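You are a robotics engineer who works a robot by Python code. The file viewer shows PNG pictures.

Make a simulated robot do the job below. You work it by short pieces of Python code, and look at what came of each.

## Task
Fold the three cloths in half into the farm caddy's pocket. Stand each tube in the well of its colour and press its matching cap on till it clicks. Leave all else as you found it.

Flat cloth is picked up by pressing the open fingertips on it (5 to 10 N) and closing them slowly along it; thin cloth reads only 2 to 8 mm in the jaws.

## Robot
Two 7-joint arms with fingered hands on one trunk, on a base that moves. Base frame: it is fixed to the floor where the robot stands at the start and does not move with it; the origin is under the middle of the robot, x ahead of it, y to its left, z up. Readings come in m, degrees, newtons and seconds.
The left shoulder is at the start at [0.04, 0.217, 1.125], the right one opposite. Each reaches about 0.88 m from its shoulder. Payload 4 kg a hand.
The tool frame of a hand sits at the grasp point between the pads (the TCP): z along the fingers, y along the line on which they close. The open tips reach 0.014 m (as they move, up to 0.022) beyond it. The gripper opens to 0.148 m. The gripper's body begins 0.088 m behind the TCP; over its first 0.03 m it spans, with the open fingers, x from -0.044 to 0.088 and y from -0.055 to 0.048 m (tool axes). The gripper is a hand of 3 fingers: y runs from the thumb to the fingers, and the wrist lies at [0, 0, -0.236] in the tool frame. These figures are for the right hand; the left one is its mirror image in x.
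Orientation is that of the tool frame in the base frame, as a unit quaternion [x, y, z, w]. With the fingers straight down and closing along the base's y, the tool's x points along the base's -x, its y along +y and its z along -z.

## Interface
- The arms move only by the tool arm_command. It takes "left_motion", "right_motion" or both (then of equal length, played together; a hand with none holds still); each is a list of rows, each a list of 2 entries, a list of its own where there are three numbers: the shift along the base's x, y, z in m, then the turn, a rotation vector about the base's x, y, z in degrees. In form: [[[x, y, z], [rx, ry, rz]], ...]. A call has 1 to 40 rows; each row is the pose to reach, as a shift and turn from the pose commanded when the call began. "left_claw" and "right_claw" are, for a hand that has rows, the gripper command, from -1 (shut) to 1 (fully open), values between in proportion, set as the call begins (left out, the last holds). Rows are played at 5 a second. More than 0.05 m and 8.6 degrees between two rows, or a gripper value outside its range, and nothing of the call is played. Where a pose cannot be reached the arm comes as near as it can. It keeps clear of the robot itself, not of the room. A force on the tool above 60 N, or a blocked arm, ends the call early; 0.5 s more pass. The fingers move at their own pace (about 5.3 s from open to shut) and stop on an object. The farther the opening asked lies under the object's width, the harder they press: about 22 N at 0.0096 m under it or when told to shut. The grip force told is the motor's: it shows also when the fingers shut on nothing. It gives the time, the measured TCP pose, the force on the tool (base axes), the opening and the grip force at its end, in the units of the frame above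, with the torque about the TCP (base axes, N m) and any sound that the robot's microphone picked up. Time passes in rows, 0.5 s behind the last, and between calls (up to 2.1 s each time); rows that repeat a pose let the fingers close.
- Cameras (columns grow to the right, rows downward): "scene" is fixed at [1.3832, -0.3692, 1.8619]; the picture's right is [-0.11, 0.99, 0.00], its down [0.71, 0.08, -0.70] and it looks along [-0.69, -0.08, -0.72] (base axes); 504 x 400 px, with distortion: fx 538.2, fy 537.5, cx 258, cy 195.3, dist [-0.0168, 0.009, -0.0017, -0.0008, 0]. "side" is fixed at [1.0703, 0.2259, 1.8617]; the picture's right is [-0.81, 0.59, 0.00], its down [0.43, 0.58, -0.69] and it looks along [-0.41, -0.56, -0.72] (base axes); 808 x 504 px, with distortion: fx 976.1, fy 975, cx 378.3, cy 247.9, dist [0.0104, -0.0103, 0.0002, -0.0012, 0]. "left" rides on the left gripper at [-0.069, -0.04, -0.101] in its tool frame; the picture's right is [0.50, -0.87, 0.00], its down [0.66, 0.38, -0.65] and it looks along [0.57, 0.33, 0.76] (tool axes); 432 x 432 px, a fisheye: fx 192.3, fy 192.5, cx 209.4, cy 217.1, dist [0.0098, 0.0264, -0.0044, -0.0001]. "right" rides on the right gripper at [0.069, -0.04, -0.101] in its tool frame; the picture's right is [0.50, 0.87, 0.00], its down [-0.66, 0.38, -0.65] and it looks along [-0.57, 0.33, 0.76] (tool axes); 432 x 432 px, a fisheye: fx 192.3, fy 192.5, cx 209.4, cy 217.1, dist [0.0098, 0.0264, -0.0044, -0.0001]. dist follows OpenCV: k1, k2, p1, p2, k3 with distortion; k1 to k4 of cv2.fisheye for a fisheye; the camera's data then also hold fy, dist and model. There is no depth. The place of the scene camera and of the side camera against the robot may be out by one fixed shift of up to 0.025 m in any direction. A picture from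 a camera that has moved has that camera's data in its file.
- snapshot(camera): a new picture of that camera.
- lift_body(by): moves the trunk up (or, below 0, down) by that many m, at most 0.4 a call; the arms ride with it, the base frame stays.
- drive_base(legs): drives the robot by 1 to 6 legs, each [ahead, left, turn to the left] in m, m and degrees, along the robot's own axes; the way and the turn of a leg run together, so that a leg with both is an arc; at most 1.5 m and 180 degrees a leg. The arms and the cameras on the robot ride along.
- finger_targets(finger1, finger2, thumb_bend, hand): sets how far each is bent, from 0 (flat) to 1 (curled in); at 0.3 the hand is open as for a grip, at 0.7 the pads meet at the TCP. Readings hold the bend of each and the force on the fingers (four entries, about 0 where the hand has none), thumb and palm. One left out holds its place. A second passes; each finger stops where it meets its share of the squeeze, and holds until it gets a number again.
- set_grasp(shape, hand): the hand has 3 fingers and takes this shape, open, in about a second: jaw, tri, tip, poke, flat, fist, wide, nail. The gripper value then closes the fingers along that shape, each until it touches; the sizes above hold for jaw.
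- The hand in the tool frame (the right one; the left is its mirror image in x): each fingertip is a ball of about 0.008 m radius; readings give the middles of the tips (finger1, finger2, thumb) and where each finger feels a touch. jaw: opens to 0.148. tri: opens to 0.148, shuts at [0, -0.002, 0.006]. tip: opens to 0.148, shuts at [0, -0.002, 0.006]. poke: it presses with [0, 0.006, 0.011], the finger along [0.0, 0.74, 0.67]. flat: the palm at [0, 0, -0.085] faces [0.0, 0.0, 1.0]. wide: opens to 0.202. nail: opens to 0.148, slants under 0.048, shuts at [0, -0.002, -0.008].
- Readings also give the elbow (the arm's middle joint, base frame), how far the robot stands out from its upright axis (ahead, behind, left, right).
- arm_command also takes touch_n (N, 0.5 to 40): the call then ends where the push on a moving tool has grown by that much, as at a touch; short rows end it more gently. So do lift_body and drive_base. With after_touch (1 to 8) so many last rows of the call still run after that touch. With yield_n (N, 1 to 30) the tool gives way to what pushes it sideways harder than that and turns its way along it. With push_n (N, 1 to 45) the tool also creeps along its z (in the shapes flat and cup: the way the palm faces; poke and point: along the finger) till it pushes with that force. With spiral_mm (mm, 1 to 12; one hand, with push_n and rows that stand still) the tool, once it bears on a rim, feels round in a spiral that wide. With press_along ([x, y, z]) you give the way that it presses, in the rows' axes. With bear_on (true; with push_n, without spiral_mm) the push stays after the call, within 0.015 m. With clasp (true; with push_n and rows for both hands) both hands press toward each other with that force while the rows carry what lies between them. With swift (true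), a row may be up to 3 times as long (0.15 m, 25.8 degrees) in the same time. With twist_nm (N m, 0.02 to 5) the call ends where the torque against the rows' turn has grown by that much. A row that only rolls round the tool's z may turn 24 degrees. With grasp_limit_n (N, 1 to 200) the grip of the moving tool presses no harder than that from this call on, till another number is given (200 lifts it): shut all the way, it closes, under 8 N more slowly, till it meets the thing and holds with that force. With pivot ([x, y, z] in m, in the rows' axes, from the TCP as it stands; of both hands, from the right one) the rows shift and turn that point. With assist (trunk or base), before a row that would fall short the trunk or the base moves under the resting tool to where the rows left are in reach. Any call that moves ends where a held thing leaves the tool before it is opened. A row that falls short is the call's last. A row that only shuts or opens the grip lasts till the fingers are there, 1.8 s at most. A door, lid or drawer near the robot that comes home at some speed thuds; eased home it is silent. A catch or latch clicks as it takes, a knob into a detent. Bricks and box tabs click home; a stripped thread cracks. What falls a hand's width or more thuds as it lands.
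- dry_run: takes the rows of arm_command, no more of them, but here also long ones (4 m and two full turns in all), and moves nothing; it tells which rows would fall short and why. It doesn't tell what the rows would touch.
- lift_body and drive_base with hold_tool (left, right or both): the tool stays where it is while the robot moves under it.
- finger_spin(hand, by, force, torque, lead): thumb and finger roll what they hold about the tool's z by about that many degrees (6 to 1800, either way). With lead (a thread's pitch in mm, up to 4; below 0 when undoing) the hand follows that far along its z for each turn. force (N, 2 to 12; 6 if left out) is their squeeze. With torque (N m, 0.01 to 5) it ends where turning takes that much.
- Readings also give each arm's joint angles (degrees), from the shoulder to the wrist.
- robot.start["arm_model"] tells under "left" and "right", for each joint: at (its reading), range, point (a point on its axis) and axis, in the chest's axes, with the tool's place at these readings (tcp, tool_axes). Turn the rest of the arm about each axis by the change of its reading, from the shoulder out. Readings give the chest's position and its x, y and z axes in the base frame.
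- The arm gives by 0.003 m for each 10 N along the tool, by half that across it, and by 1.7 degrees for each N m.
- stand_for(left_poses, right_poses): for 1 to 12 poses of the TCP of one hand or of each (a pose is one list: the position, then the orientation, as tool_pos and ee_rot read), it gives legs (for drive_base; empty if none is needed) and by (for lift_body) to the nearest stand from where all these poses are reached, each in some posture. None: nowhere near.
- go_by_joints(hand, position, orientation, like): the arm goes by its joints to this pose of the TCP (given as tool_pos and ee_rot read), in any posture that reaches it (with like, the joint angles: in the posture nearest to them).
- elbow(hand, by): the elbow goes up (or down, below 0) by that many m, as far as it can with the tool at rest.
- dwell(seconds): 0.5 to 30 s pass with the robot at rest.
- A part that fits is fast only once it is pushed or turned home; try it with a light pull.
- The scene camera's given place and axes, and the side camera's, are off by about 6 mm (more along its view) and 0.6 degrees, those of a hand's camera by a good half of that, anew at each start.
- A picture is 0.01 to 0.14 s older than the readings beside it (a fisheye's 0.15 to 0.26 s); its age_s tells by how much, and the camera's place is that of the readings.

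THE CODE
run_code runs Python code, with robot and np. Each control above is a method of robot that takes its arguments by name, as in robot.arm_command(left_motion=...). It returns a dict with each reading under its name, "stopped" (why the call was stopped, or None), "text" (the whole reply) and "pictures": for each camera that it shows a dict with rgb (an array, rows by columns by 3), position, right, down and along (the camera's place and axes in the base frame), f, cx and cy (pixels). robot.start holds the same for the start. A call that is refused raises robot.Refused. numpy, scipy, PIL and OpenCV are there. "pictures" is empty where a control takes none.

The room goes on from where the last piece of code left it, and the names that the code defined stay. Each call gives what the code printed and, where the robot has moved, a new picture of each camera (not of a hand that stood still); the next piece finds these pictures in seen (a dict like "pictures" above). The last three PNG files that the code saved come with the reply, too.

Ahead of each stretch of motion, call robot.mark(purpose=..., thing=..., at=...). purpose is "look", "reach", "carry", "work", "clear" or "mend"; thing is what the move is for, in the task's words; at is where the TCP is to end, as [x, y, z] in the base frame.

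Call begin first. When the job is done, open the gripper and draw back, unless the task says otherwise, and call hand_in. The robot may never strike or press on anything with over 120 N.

Request:
begin()

```text
The code runs in /workdir/runs/start0.
time_s: 0.0
left_tool_pos: [0.4527, -0.0177, 1.049]
left_ee_rot: [-0.001, 1.0, 0.001, -0.001]
left_ft_force: [0.0, 0.0, 0.0]
left_moment: [0.0, 0.0, 0.0]
left_width: 0.1478
left_gripper_force: 0.1
left_shape: jaw
left_bend: [0.3, 0.3, 0.3]
left_finger forces: [0.1, 0.0, 0.1, 0.1, 0.1, 0.0]
left_fingertips: [[-0.0703, 0.0408, 0.0055], [0.0716, 0.0408, 0.0064], [0.0001, -0.082, 0.006]]
left_joint angles: [111.0, 10.5, -89.0, 91.2, -107.8, 115.6, -46.8]
left_elbow: [0.38, 0.254, 1.256]
right_tool_pos: [0.0492, -0.6079, 0.999]
right_ee_rot: [0.0, 1.0, 0.001, -0.001]
right_ft_force: [0.0, 0.0, 0.0]
right_moment: [0.0, 0.0, 0.0]
right_width: 0.1478
right_gripper_force: 0.1
right_shape: jaw
right_bend: [0.3, 0.3, 0.3]
right_finger forces: [0.0, 0.1, 0.0, 0.0, 0.0, 0.0]
right_fingertips: [[0.0709, 0.0413, 0.0062], [-0.0712, 0.0409, 0.0064], [-0.0007, -0.082, 0.0062]]
right_joint angles: [102.2, 41.1, 68.4, 114.5, 34.0, 121.9, -110.3]
right_elbow: [0.289, -0.478, 1.19]
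trunk travel left (down, up): [-0.295, 0.211]
robot x, y, heading: [-0.0008, 0.0012, 0.0]
stands out: [0.55, 0.28, 0.31, 0.7]
chest position: [0.0042, -0.0024, 1.1238]
chest axes: [[1.0, 0.0, -0.0037], [0.0, 1.0, 0.0021], [0.0037, -0.0021, 1.0]]
at 0 s; pictures: scene, right, left, side
```

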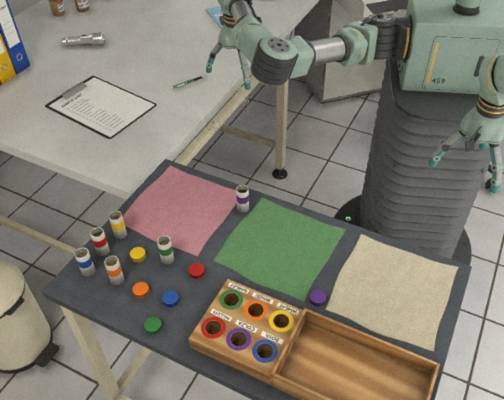

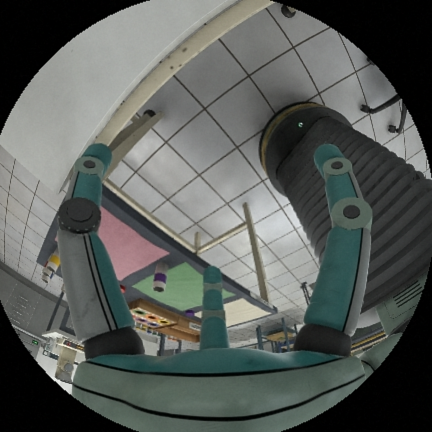

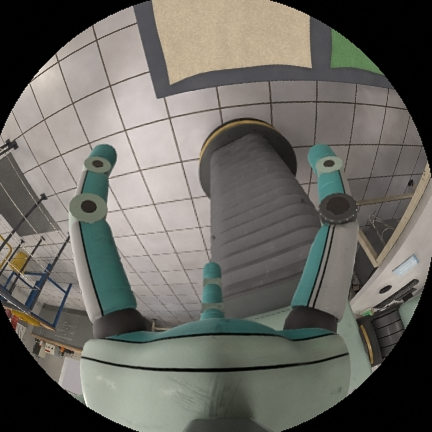

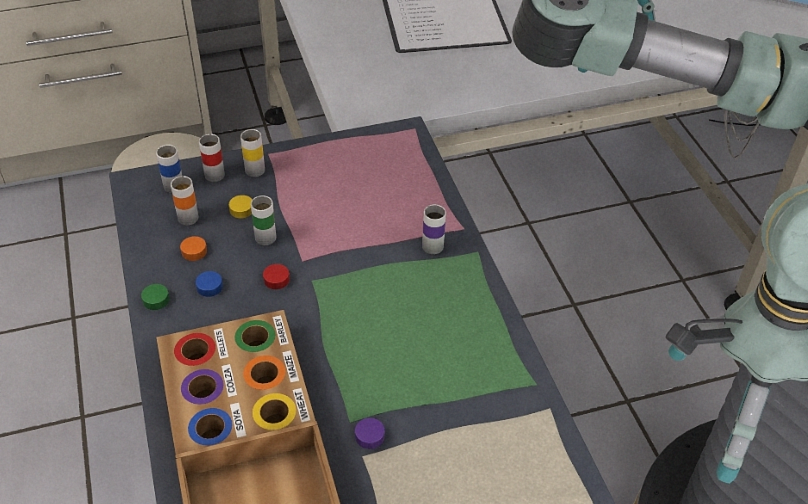

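```python
import cv2, json
from PIL import Image
S=robot.start
print(S.keys())
for k,v in S['pictures'].items():
    print(k,{a:(b if a!='rgb' else b.shape) for a,b in v.items()})
print(S['arm_model'])
def up(pic,name,box=None,s=3):
    im=pic['rgb'] if isinstance(pic,dict) else pic
    if box: im=im[box[1]:box[3],box[0]:box[2]]
    im=cv2.resize(im,None,fx=s,fy=s,interpolation=cv2.INTER_CUBIC)
    Image.fromarray(im).save(name)
P0=S['pictures']
up(P0['scene'],'a.png',(30,140,490,400),3)
up(P0['side'],'b.png',(90,100,620,504),3)
```

```text
dict_keys(['stopped', 'text', 'time_s', 'left_tool_pos', 'left_ee_rot', 'left_ft_force', 'left_moment', 'left_width', 'left_gripper_force', 'left_shape', 'left_bend', 'left_finger forces', 'left_fingertips', 'left_joint angles', 'left_elbow', 'right_tool_pos', 'right_ee_rot', 'right_ft_force', 'right_moment', 'right_width', 'right_gripper_force', 'right_shape', 'right_bend', 'right_finger forces', 'right_fingertips', 'right_joint angles', 'right_elbow', 'trunk travel left (down, up)', 'robot x, y, heading', 'stands out', 'chest position', 'chest axes', 'pictures', 'arm_model'])
scene {'position': array([ 1.3832, -0.3692,  1.8619]), 'right': array([-0.1092,  0.994 ,  0.    ]), 'down': array([ 0.7139,  0.0784, -0.6959]), 'along': array([-0.6917, -0.076 , -0.7182]), 'f': 538.2, 'cx': 258.0, 'cy': 195.3, 'fy': 537.5, 'dist': array([-0.0168,  0.009 , -0.0017, -0.0008,  0.    ]), 'model': 'radial', 'age_s': 0.097, 'rgb': (400, 504, 3)}
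right {'position': array([-0.0196, -0.648 ,  1.0996]), 'right': array([-0.5003,  0.8659,  0.0013]), 'down': array([0.655 , 0.3775, 0.6546]), 'along': array([ 0.5663,  0.3284, -0.756 ]), 'f': 192.3, 'cx': 209.4, 'cy': 217.1, 'fy': 192.5, 'dist': array([ 0.0098,  0.0264, -0.0044, -0.0001]), 'model': 'fisheye', 'age_s': 0.232, 'rgb': (432, 432, 3)}
left {'position': array([ 0.5211, -0.0577,  1.1502]), 'right': array([-0.4981, -0.8671, -0.001 ]), 'down': array([-0.6562,  0.3761,  0.6542]), 'along': array([-0.567 ,  0.3265, -0.7564]), 'f': 192.3, 'cx': 209.4, 'cy': 217.1, 'fy': 192.5, 'dist': array([ 0.0098,  0.0264, -0.0044, -0.0001]), 'model': 'fisheye', 'age_s': 0.237, 'rgb': (432, 432, 3)}
side {'position': array([1.0703, 0.2259, 1.8617]), 'right': array([-0.8058,  0.5922,  0.    ]), 'down': array([ 0.4293,  0.5841, -0.6888]), 'along': array([-0.4079, -0.5551, -0.7249]), 'f': 976.1, 'cx': 378.3, 'cy': 247.9, 'fy': 975.0, 'dist': array([ 0.0104, -0.0103,  0.0002, -0.0012,  0.    ]), 'model': 'radial', 'age_s': 0.067, 'rgb': (504, 808, 3)}
{'left': {'at': [110.98, 10.55, -88.96, 91.2, -107.81, 115.59, -46.76], 'range': [[-66.0, 170.0], [-23.0, 147.0], [-147.0, 147.0], [2.0, 144.0], [-164.0, 164.0], [-164.0, 164.0], [-172.0, 172.0]], 'point': [[0.0358, 0.1488, 0.0006], [0.0358, 0.2189, 0.0005], [0.1363, 0.2391, 0.0394], [0.3755, 0.2565, 0.1327], [0.4161, 0.1737, 0.1503], [0.4434, -0.0126, 0.165], [0.4438, -0.0127, 0.11]], 'axis': [[0.0, -1.0, 0.0021], [-0.3615, 0.002, 0.9324], [-0.9166, -0.1838, -0.355], [0.3645, -0.0197, -0.931], [-0.1449, 0.9864, -0.0777], [0.5894, 0.6332, 0.5018], [-0.006, 0.0031, 1.0]], 'slides': [False, False, False, False, False, False, False], 'tcp': [0.4449, -0.0133, -0.0707], 'tool_axes': [[-1.0, -0.0014, -0.006], [-0.0014, 1.0, -0.0031], [0.006, -0.0031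, -1.0]]}, 'right': {'at': [102.2, 41.09, 68.4, 114.51, 34.0, 121.89, -110.32], 'range': [[-66.0, 170.0], [-23.0, 147.0], [-147.0, 147.0], [2.0, 144.0], [-164.0, 164.0], [-164.0, 164.0], [-172.0, 172.0]], 'point': [[0.0358, -0.144, 0.0013], [0.0358, -0.2142, 0.0014], [0.1165, -0.2862, 0.0193], [0.2843, -0.4752, 0.068], [0.2142, -0.5343, 0.0879], [0.0404, -0.6031, 0.1146], [0.0407, -0.6033, 0.0596]], 'axis': [[0.0, -1.0, 0.0021], [0.215, -0.0021, -0.9766], [0.736, -0.6569, 0.1634], [-0.0365, -0.2795, -0.9594], [-0.9204, -0.3646, 0.1412], [-0.2981, -0.8131, -0.5], [0.0061, -0.0024, -1.0]], 'slides': [False, False, False, False, False, False, False], 'tcp': [0.0418, -0.6037, -0.1211], 'tool_axes': [[-1.0, 0.0005, -0.0061], [0.0005, 1.0, -0.0024], [0.0061, -0.0024, -1.0]]}}
at 0 s; pictures: a.png, b.png
```

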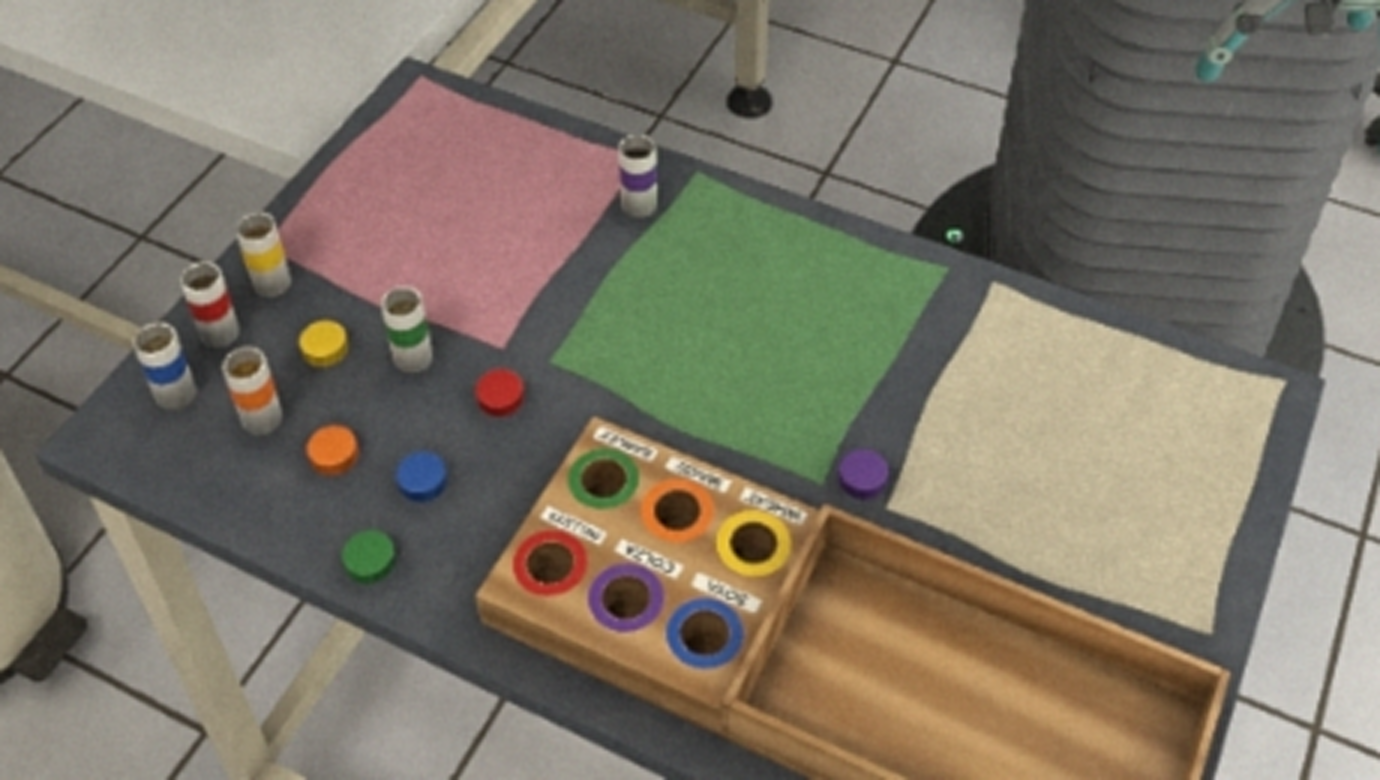

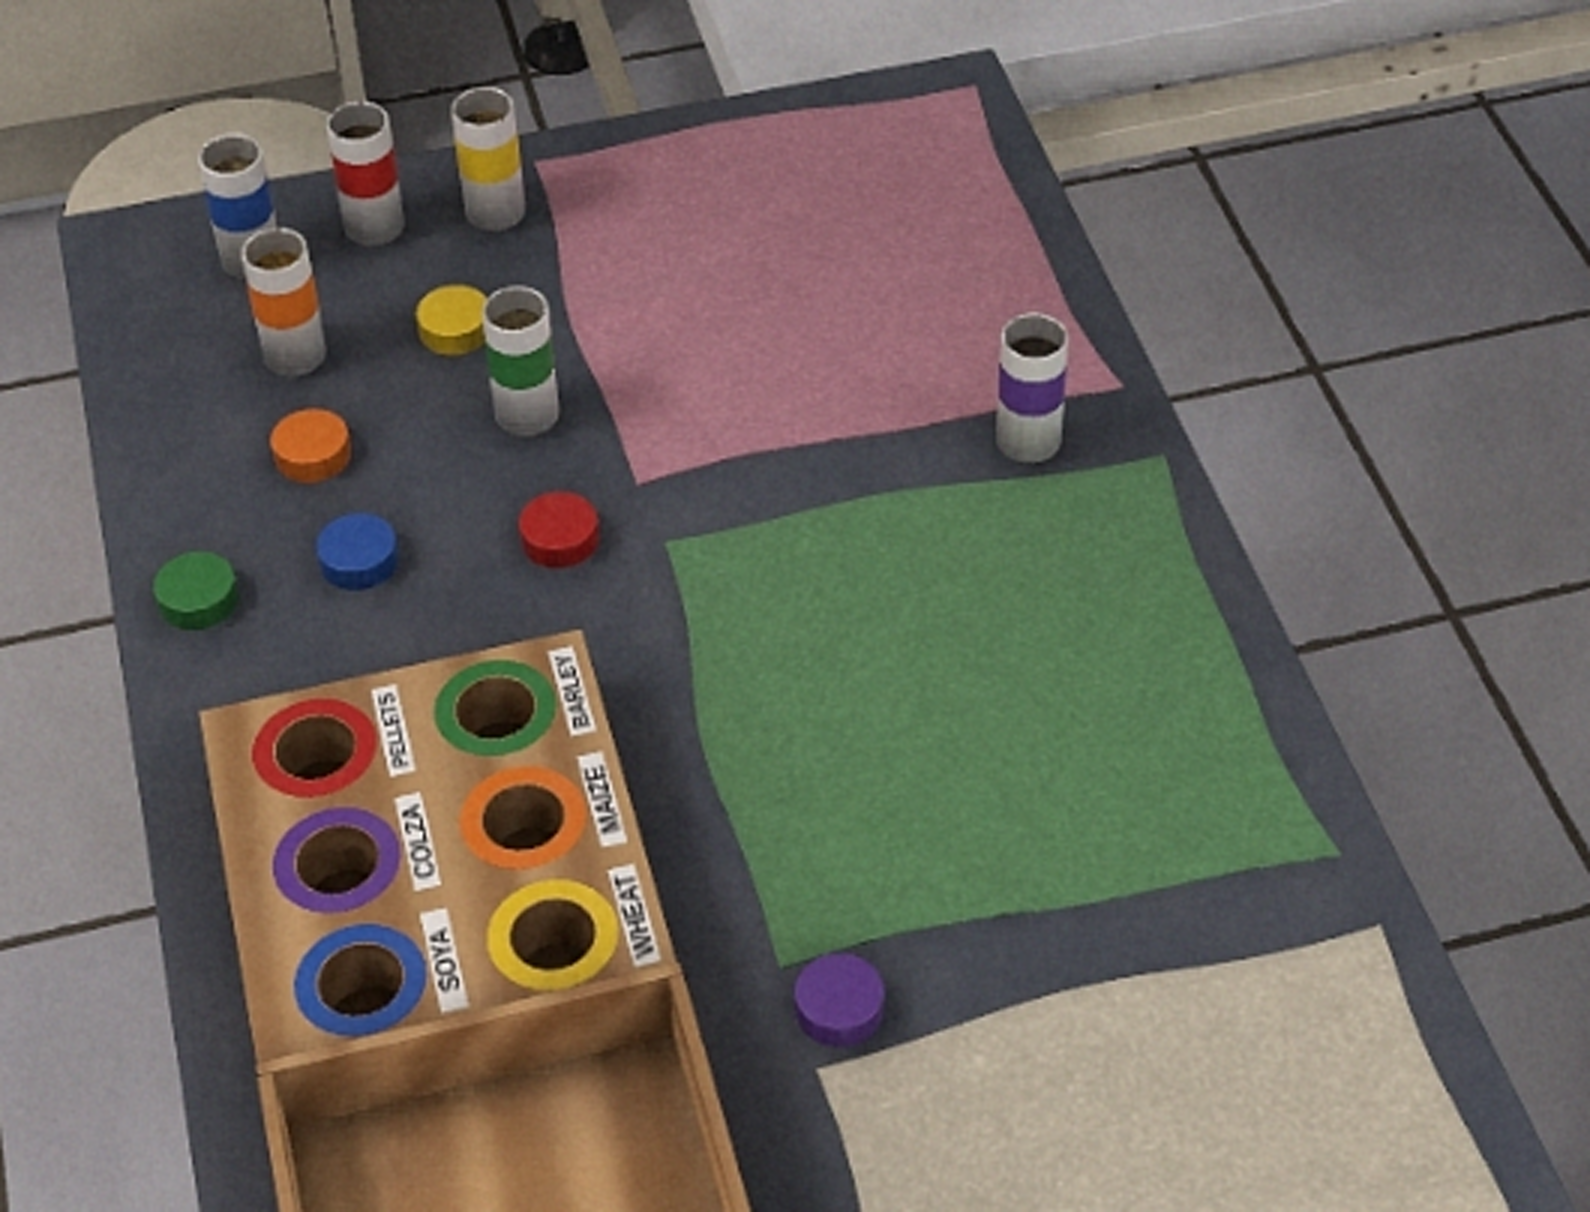

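```python
from scipy.spatial.transform import Rotation as Rot
from scipy.optimize import least_squares
np.set_printoptions(precision=4,suppress=True,linewidth=160)
def K(c): return np.array([[c['f'],0,c['cx']],[0,c['fy'],c['cy']],[0,0,1.]])
def Rm(c):
    M=np.array([c['right'],c['down'],c['along']],float).T
    u,_,vt=np.linalg.svd(M); return u@vt
def ray(c,uv):
    uv=np.array(uv,float).reshape(-1,1,2)
    if c['model']=='fisheye': n=cv2.fisheye.undistortPoints(uv,K(c),np.array(c['dist'],float))
    else: n=cv2.undistortPoints(uv,K(c),np.array(c['dist'],float))
    n=n.reshape(-1,2); d=np.c_[n,np.ones(len(n))]@Rm(c).T
    d/=np.linalg.norm(d,axis=1)[:,None]
    return d if len(d)>1 else d[0]
def proj(c,X):
    X=np.array(X,float).reshape(-1,3); Y=(X-c['position'])@Rm(c)
    if c['model']=='fisheye':
        r=np.hypot(Y[:,0],Y[:,1]); th=np.arctan2(r,Y[:,2]); k=c['dist']
        td=th*(1+k[0]*th**2+k[1]*th**4+k[2]*th**6+k[3]*th**8)
        p=np.c_[c['f']*td*Y[:,0]/np.maximum(r,1e-9)+c['cx'],c['fy']*td*Y[:,1]/np.maximum(r,1e-9)+c['cy']]
    else:
        p=cv2.projectPoints(Y,np.zeros(3),np.zeros(3),K(c),np.array(c['dist'],float))[0].reshape(-1,2)
    return p if len(p)>1 else p[0]
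def onz(c,uv,z):
    d=np.atleast_2d(ray(c,uv)); t=(z-c['position'][2])/d[:,2]; X=c['position']+d*t[:,None]
    return X if len(X)>1 else X[0]
def tri(obs):
    A=np.zeros((3,3));b=np.zeros(3)
    for c,uv in obs:
        d=ray(c,uv);M=np.eye(3)-np.outer(d,d);A+=M;b+=M@c['position']
    X=np.linalg.solve(A,b)
    return X,[float(np.round(np.linalg.norm(proj(c,X)-uv),2)) for c,uv in obs]
def snap(cam,n=6):
    ims=[]
    for i in range(n):
        p=robot.snapshot(camera=cam)['pictures'][cam]; ims.append(p['rgb'].astype(float))
    p=dict(p); p['rgb']=np.mean(ims,0).round().astype(np.uint8); return p
A0={k:snap(k,6) for k in ['scene','side','left','right']}
def a2(x,y): return ((x+.5)/3-.5+30,(y+.5)/3-.5+140)
def b2(x,y): return ((x+.5)/3-.5+90,(y+.5)/3-.5+100)
pairs={'pinkNR':((421,76),(976,86)),'pinkFL':((503,348),(638,484)),'greenNR':((698,173),(1166,457)),'greenNL':((949,268),(1339,855)),'greenFR':((552,360),(667,543)),'greenFL':((823,484),(781,967)),
'begNR':((994,283),(1382,925)),'begFR':((887,507),(817,1070)),'tabNR':((408,58),(993,48)),'tabFR':((40,458),(60,217)),
'wG':((604,478),(495,707)),'wO':((677,510),(523,817)),'wY':((753,542),(552,934)),'wR':((550,562),(314,747)),'wP':((626,597),(337,860)),'wB':((705,633),(360,979)),
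'cadNR':((596,417),(581,631)),'cadFR':((478,595),(200,712)),
'cY':((323,339),(452,311)),'cO':((332,445),(311,437)),'cB':((421,470),(357,542)),'cR':((499,387),(559,520)),'cG':((368,550),(195,581)),'cP':((864,468),(840,989)),
'tB':((155,337),(231,155)),'tR':((202,275),(359,121)),'tY':((257,226),(482,106)),'tO':((245,361),(275,249)),'tG':((402,300),(517,308)),'tP':((638,147),(1034,336))}
for k,(p,q) in pairs.items():
    print(k,*tri([(A0['scene'],a2(*p)),(A0['side'],b2(*q))]))
up(A0['left'],'a.png',(100,0,432,160),4)
up(A0['right'],'b.png',(20,170,300,360),4)
up(A0['scene'],'c.png',None,3)
```

```text
pinkNR [ 0.2859 -0.7431  0.8276] [2.45, 4.25]
pinkFL [ 0.5979 -0.605   0.8273] [2.46, 4.14]
greenNR [ 0.382  -0.4692  0.8253] [2.56, 4.74]
greenNL [ 0.4739 -0.2462  0.827 ] [2.05, 4.03]
greenFR [ 0.6089 -0.5627  0.8311] [2.28, 3.88]
greenFL [ 0.6997 -0.3414  0.8275] [2.37, 4.29]
begNR [ 0.4842 -0.2089  0.8259] [2.48, 4.93]
begFR [ 0.7157 -0.2929  0.828 ] [2.09, 3.84]
tabNR [ 0.2599 -0.7621  0.8275] [2.99, 5.19]
tabFR [ 0.7407 -0.9366  0.831 ] [3.84, 5.62]
wG [ 0.7369 -0.501   0.8662] [2.53, 4.26]
wO [ 0.7573 -0.4453  0.8647] [2.45, 4.2]
wY [ 0.7781 -0.3889  0.8649] [2.26, 3.93]
wR [ 0.8099 -0.5283  0.8664] [2.44, 4.0]
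wP [ 0.8304 -0.4721  0.865 ] [2.44, 4.04]
wB [ 0.8516 -0.4156  0.8656] [2.53, 4.27]
cadNR [ 0.6844 -0.5146  0.8665] [2.49, 4.23]
cadFR [ 0.8406 -0.5731  0.8671] [2.67, 4.26]
cY [ 0.6149 -0.7471  0.8413] [2.66, 4.26]
cO [ 0.7133 -0.7137  0.84  ] [2.56, 4.03]
cB [ 0.7288 -0.6412  0.8408] [2.38, 3.83]
cR [ 0.6457 -0.5981  0.8396] [2.41, 4.01]
cG [ 0.8006 -0.6637  0.8417] [2.39, 3.74]
cP [ 0.6906 -0.3119  0.8398] [2.27, 4.16]
tB [ 0.6723 -0.8517  0.9011] [2.6, 3.96]
tR [ 0.6089 -0.8356  0.9019] [2.68, 4.18]
tY [ 0.5539 -0.8079  0.9026] [2.81, 4.47]
tO [ 0.6882 -0.7766  0.9025] [2.51, 3.88]
tG [ 0.6153 -0.6748  0.9001] [2.57, 4.2]
tP [ 0.4306 -0.5152  0.9005] [2.32, 4.18]
at 0 s; pictures: a.png, b.png, c.png
```

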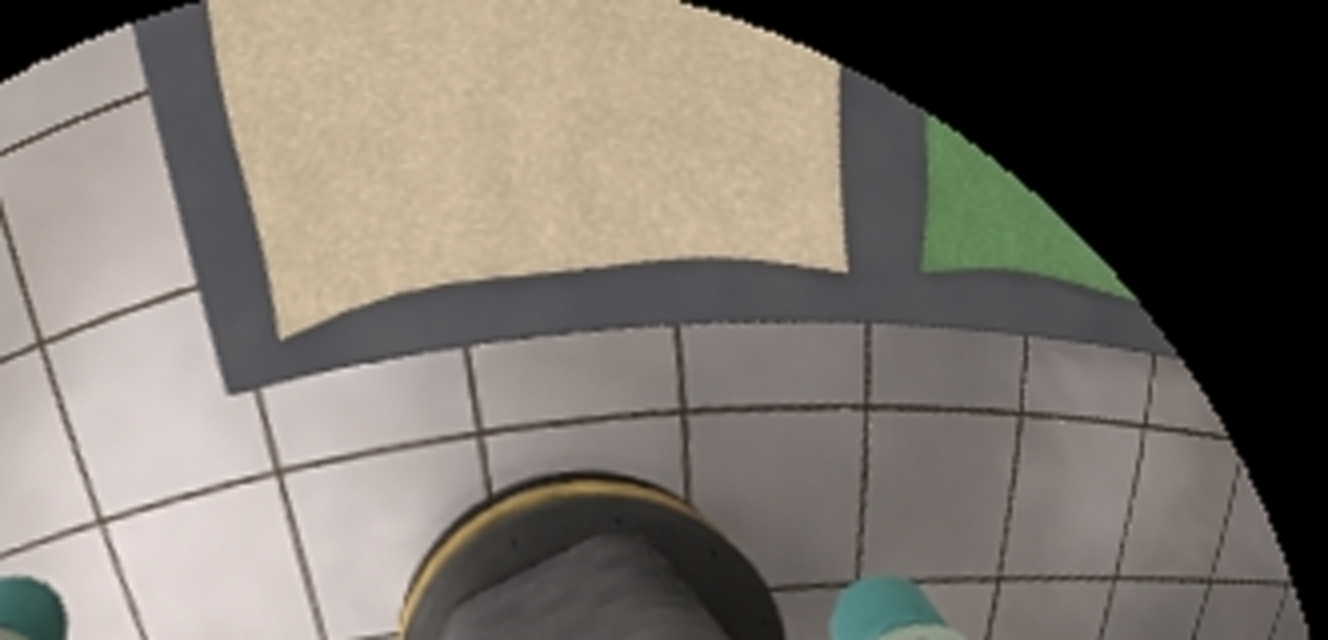

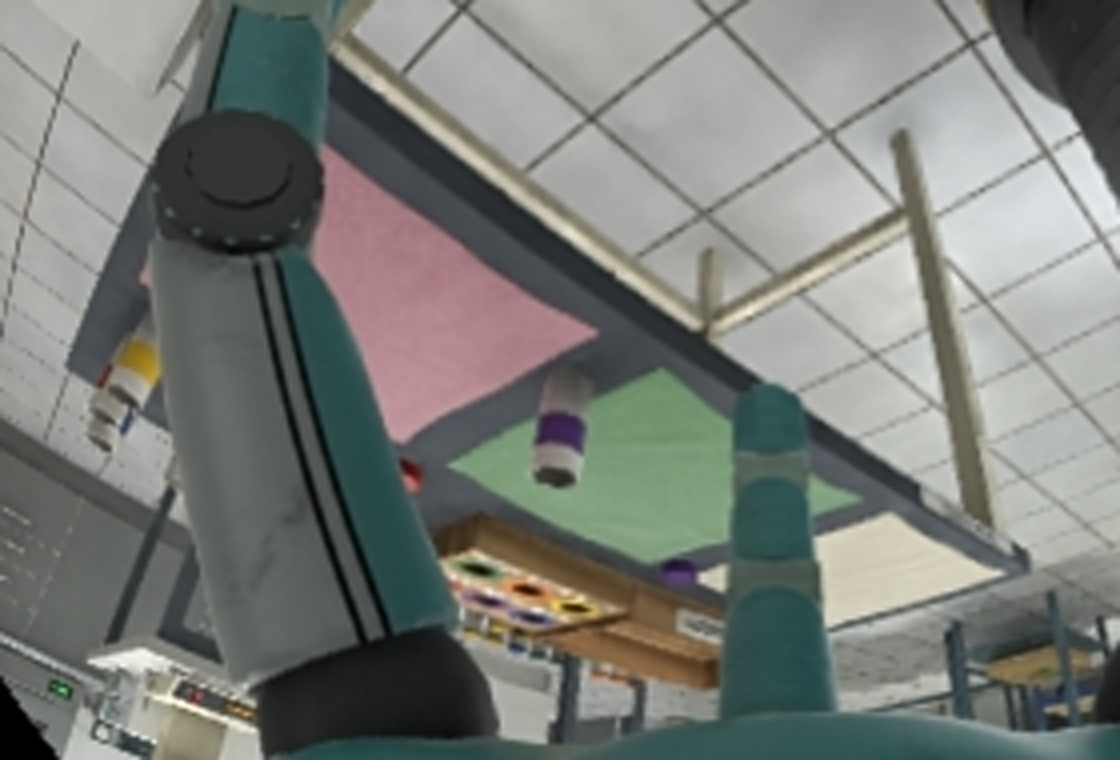

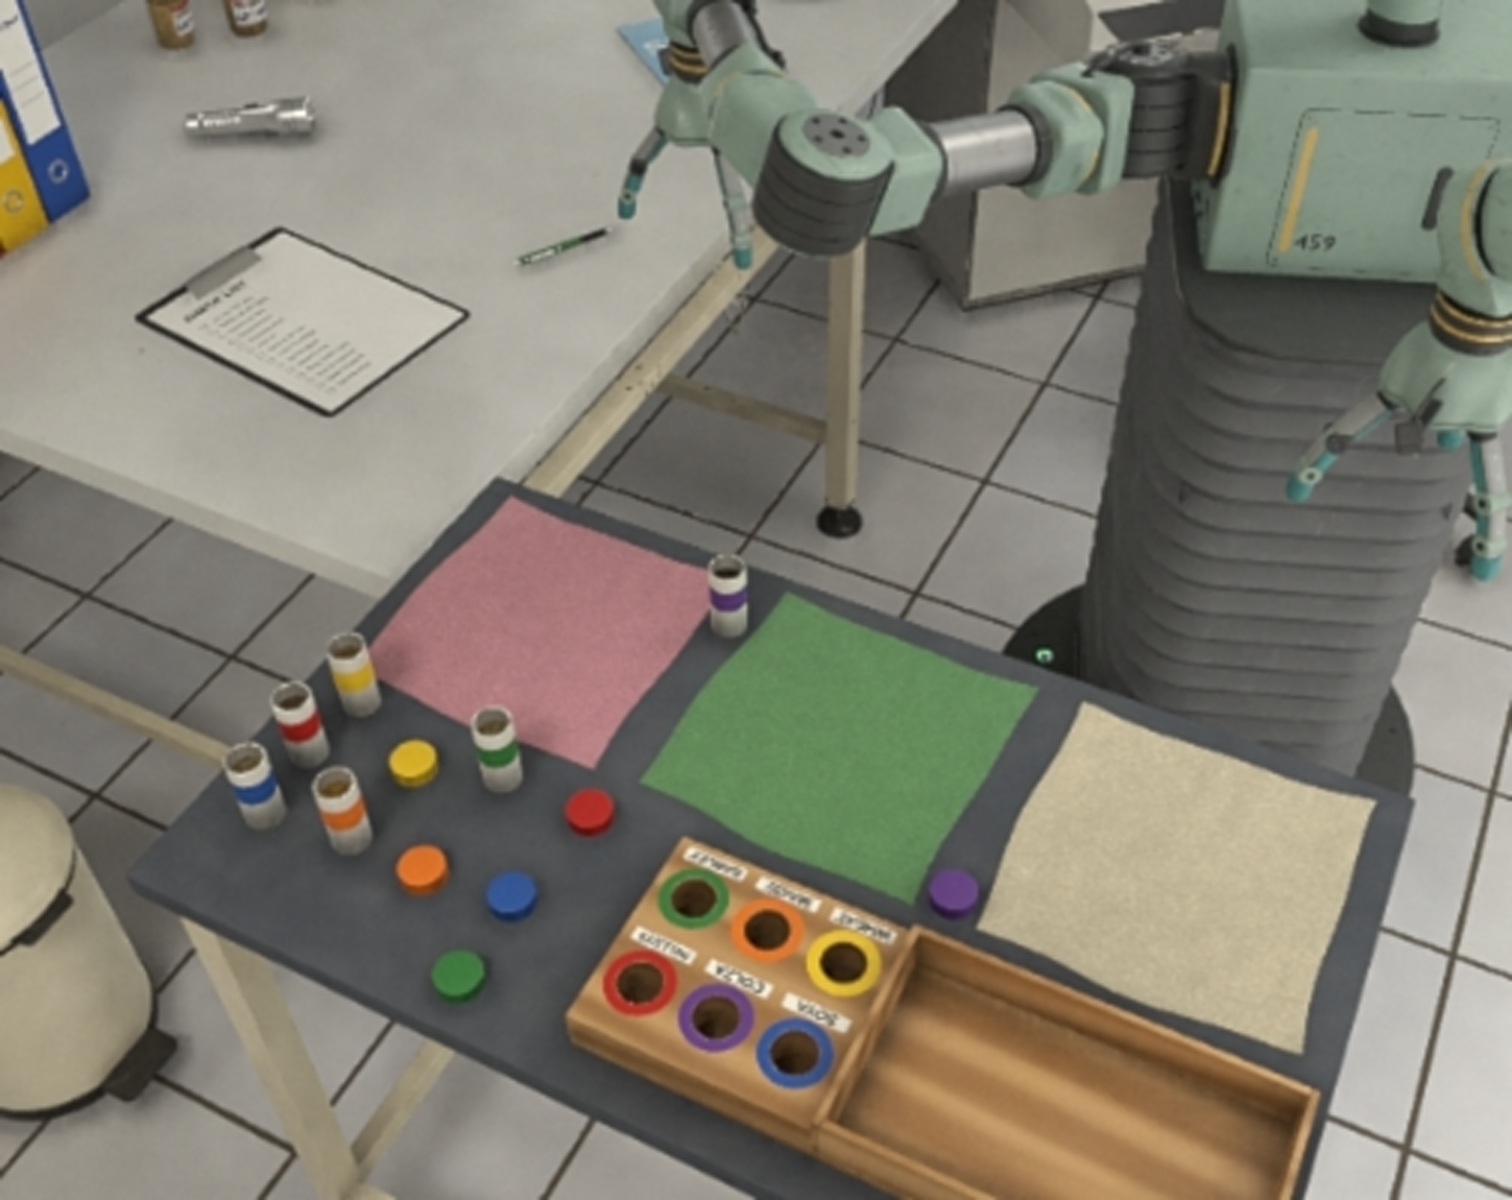

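```python
def pose(r,h): return np.array(r[h+'_tool_pos'],float),Rot.from_quat(r[h+'_ee_rot'])
def tipsW(r,h):
    p,R=pose(r,h); return p+R.apply(np.array(r[h+'_fingertips']))
def crop(pic,c,w,s,marks=None):
    x0,y0=int(round(c[0]))-w,int(round(c[1]))-w
    im=cv2.copyMakeBorder(pic['rgb'],100,100,100,100,cv2.BORDER_CONSTANT)[y0+100:y0+100+2*w,x0+100:x0+100+2*w]
    im=cv2.resize(im,None,fx=s,fy=s,interpolation=cv2.INTER_CUBIC).copy()
    if marks is not None:
        for m in np.atleast_2d(marks):
            cv2.circle(im,(int(round((m[0]-x0+.5)*s-.5)),int(round((m[1]-y0+.5)*s-.5))),2,(255,0,0),-1)
    cv2.putText(im,f'{x0},{y0}',(2,12),0,0.45,(255,255,0),1)
    return im
def sheet(ims,n,name):
    while len(ims)%n: ims=ims+[np.zeros_like(ims[0])]
    Image.fromarray(np.vstack([np.hstack(ims[i:i+n]) for i in range(0,len(ims),n)])).save(name)
ims=[]
for cam,h in [('scene','left'),('scene','right'),('side','left'),('left','left'),('right','right')]:
    for i,X in enumerate(tipsW(S,h)):
        uv=proj(A0[cam],X); print(cam,h,i,X,uv)
        if -5<uv[0]<A0[cam]['rgb'].shape[1]+5 and -5<uv[1]<A0[cam]['rgb'].shape[0]+5: ims.append(crop(A0[cam],uv,20,8,uv))
sheet(ims,5,'a.png')
up(A0['left'],'b.png',None,3)
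up(A0['right'],'c.png',None,3)
```

```text
scene left 0 [0.5229 0.0233 1.0434] [483.1168 188.7082]
scene left 1 [0.381  0.023  1.0428] [471.9896 146.0186]
scene left 2 [ 0.4528 -0.0997  1.0428] [421.8338 162.8159]
scene right 0 [-0.0217 -0.5666  0.993 ] [243.678   57.1806]
scene right 1 [ 0.1204 -0.567   0.9925] [237.0982  84.3873]
scene right 2 [ 0.0499 -0.6899  0.9926] [198.6504  67.9409]
side left 0 [0.5229 0.0233 1.0434] [715.7521 468.8054]
side left 1 [0.381  0.023  1.0428] [808.6652 395.7985]
side left 2 [ 0.4528 -0.0997  1.0428] [668.1965 351.2863]
left left 0 [0.5229 0.0233 1.0434] [ 98.8566 153.8451]
left left 1 [0.381  0.023  1.0428] [209.3308 269.3845]
left left 2 [ 0.4528 -0.0997  1.0428] [319.224  152.9324]
right right 0 [-0.0217 -0.5666  0.993 ] [320.5348 154.1328]
right right 1 [ 0.1204 -0.567   0.9925] [209.3678 269.5878]
right right 2 [ 0.0499 -0.6899  0.9926] [ 98.8245 154.398 ]
at 0 s; pictures: a.png, b.png, c.png
```

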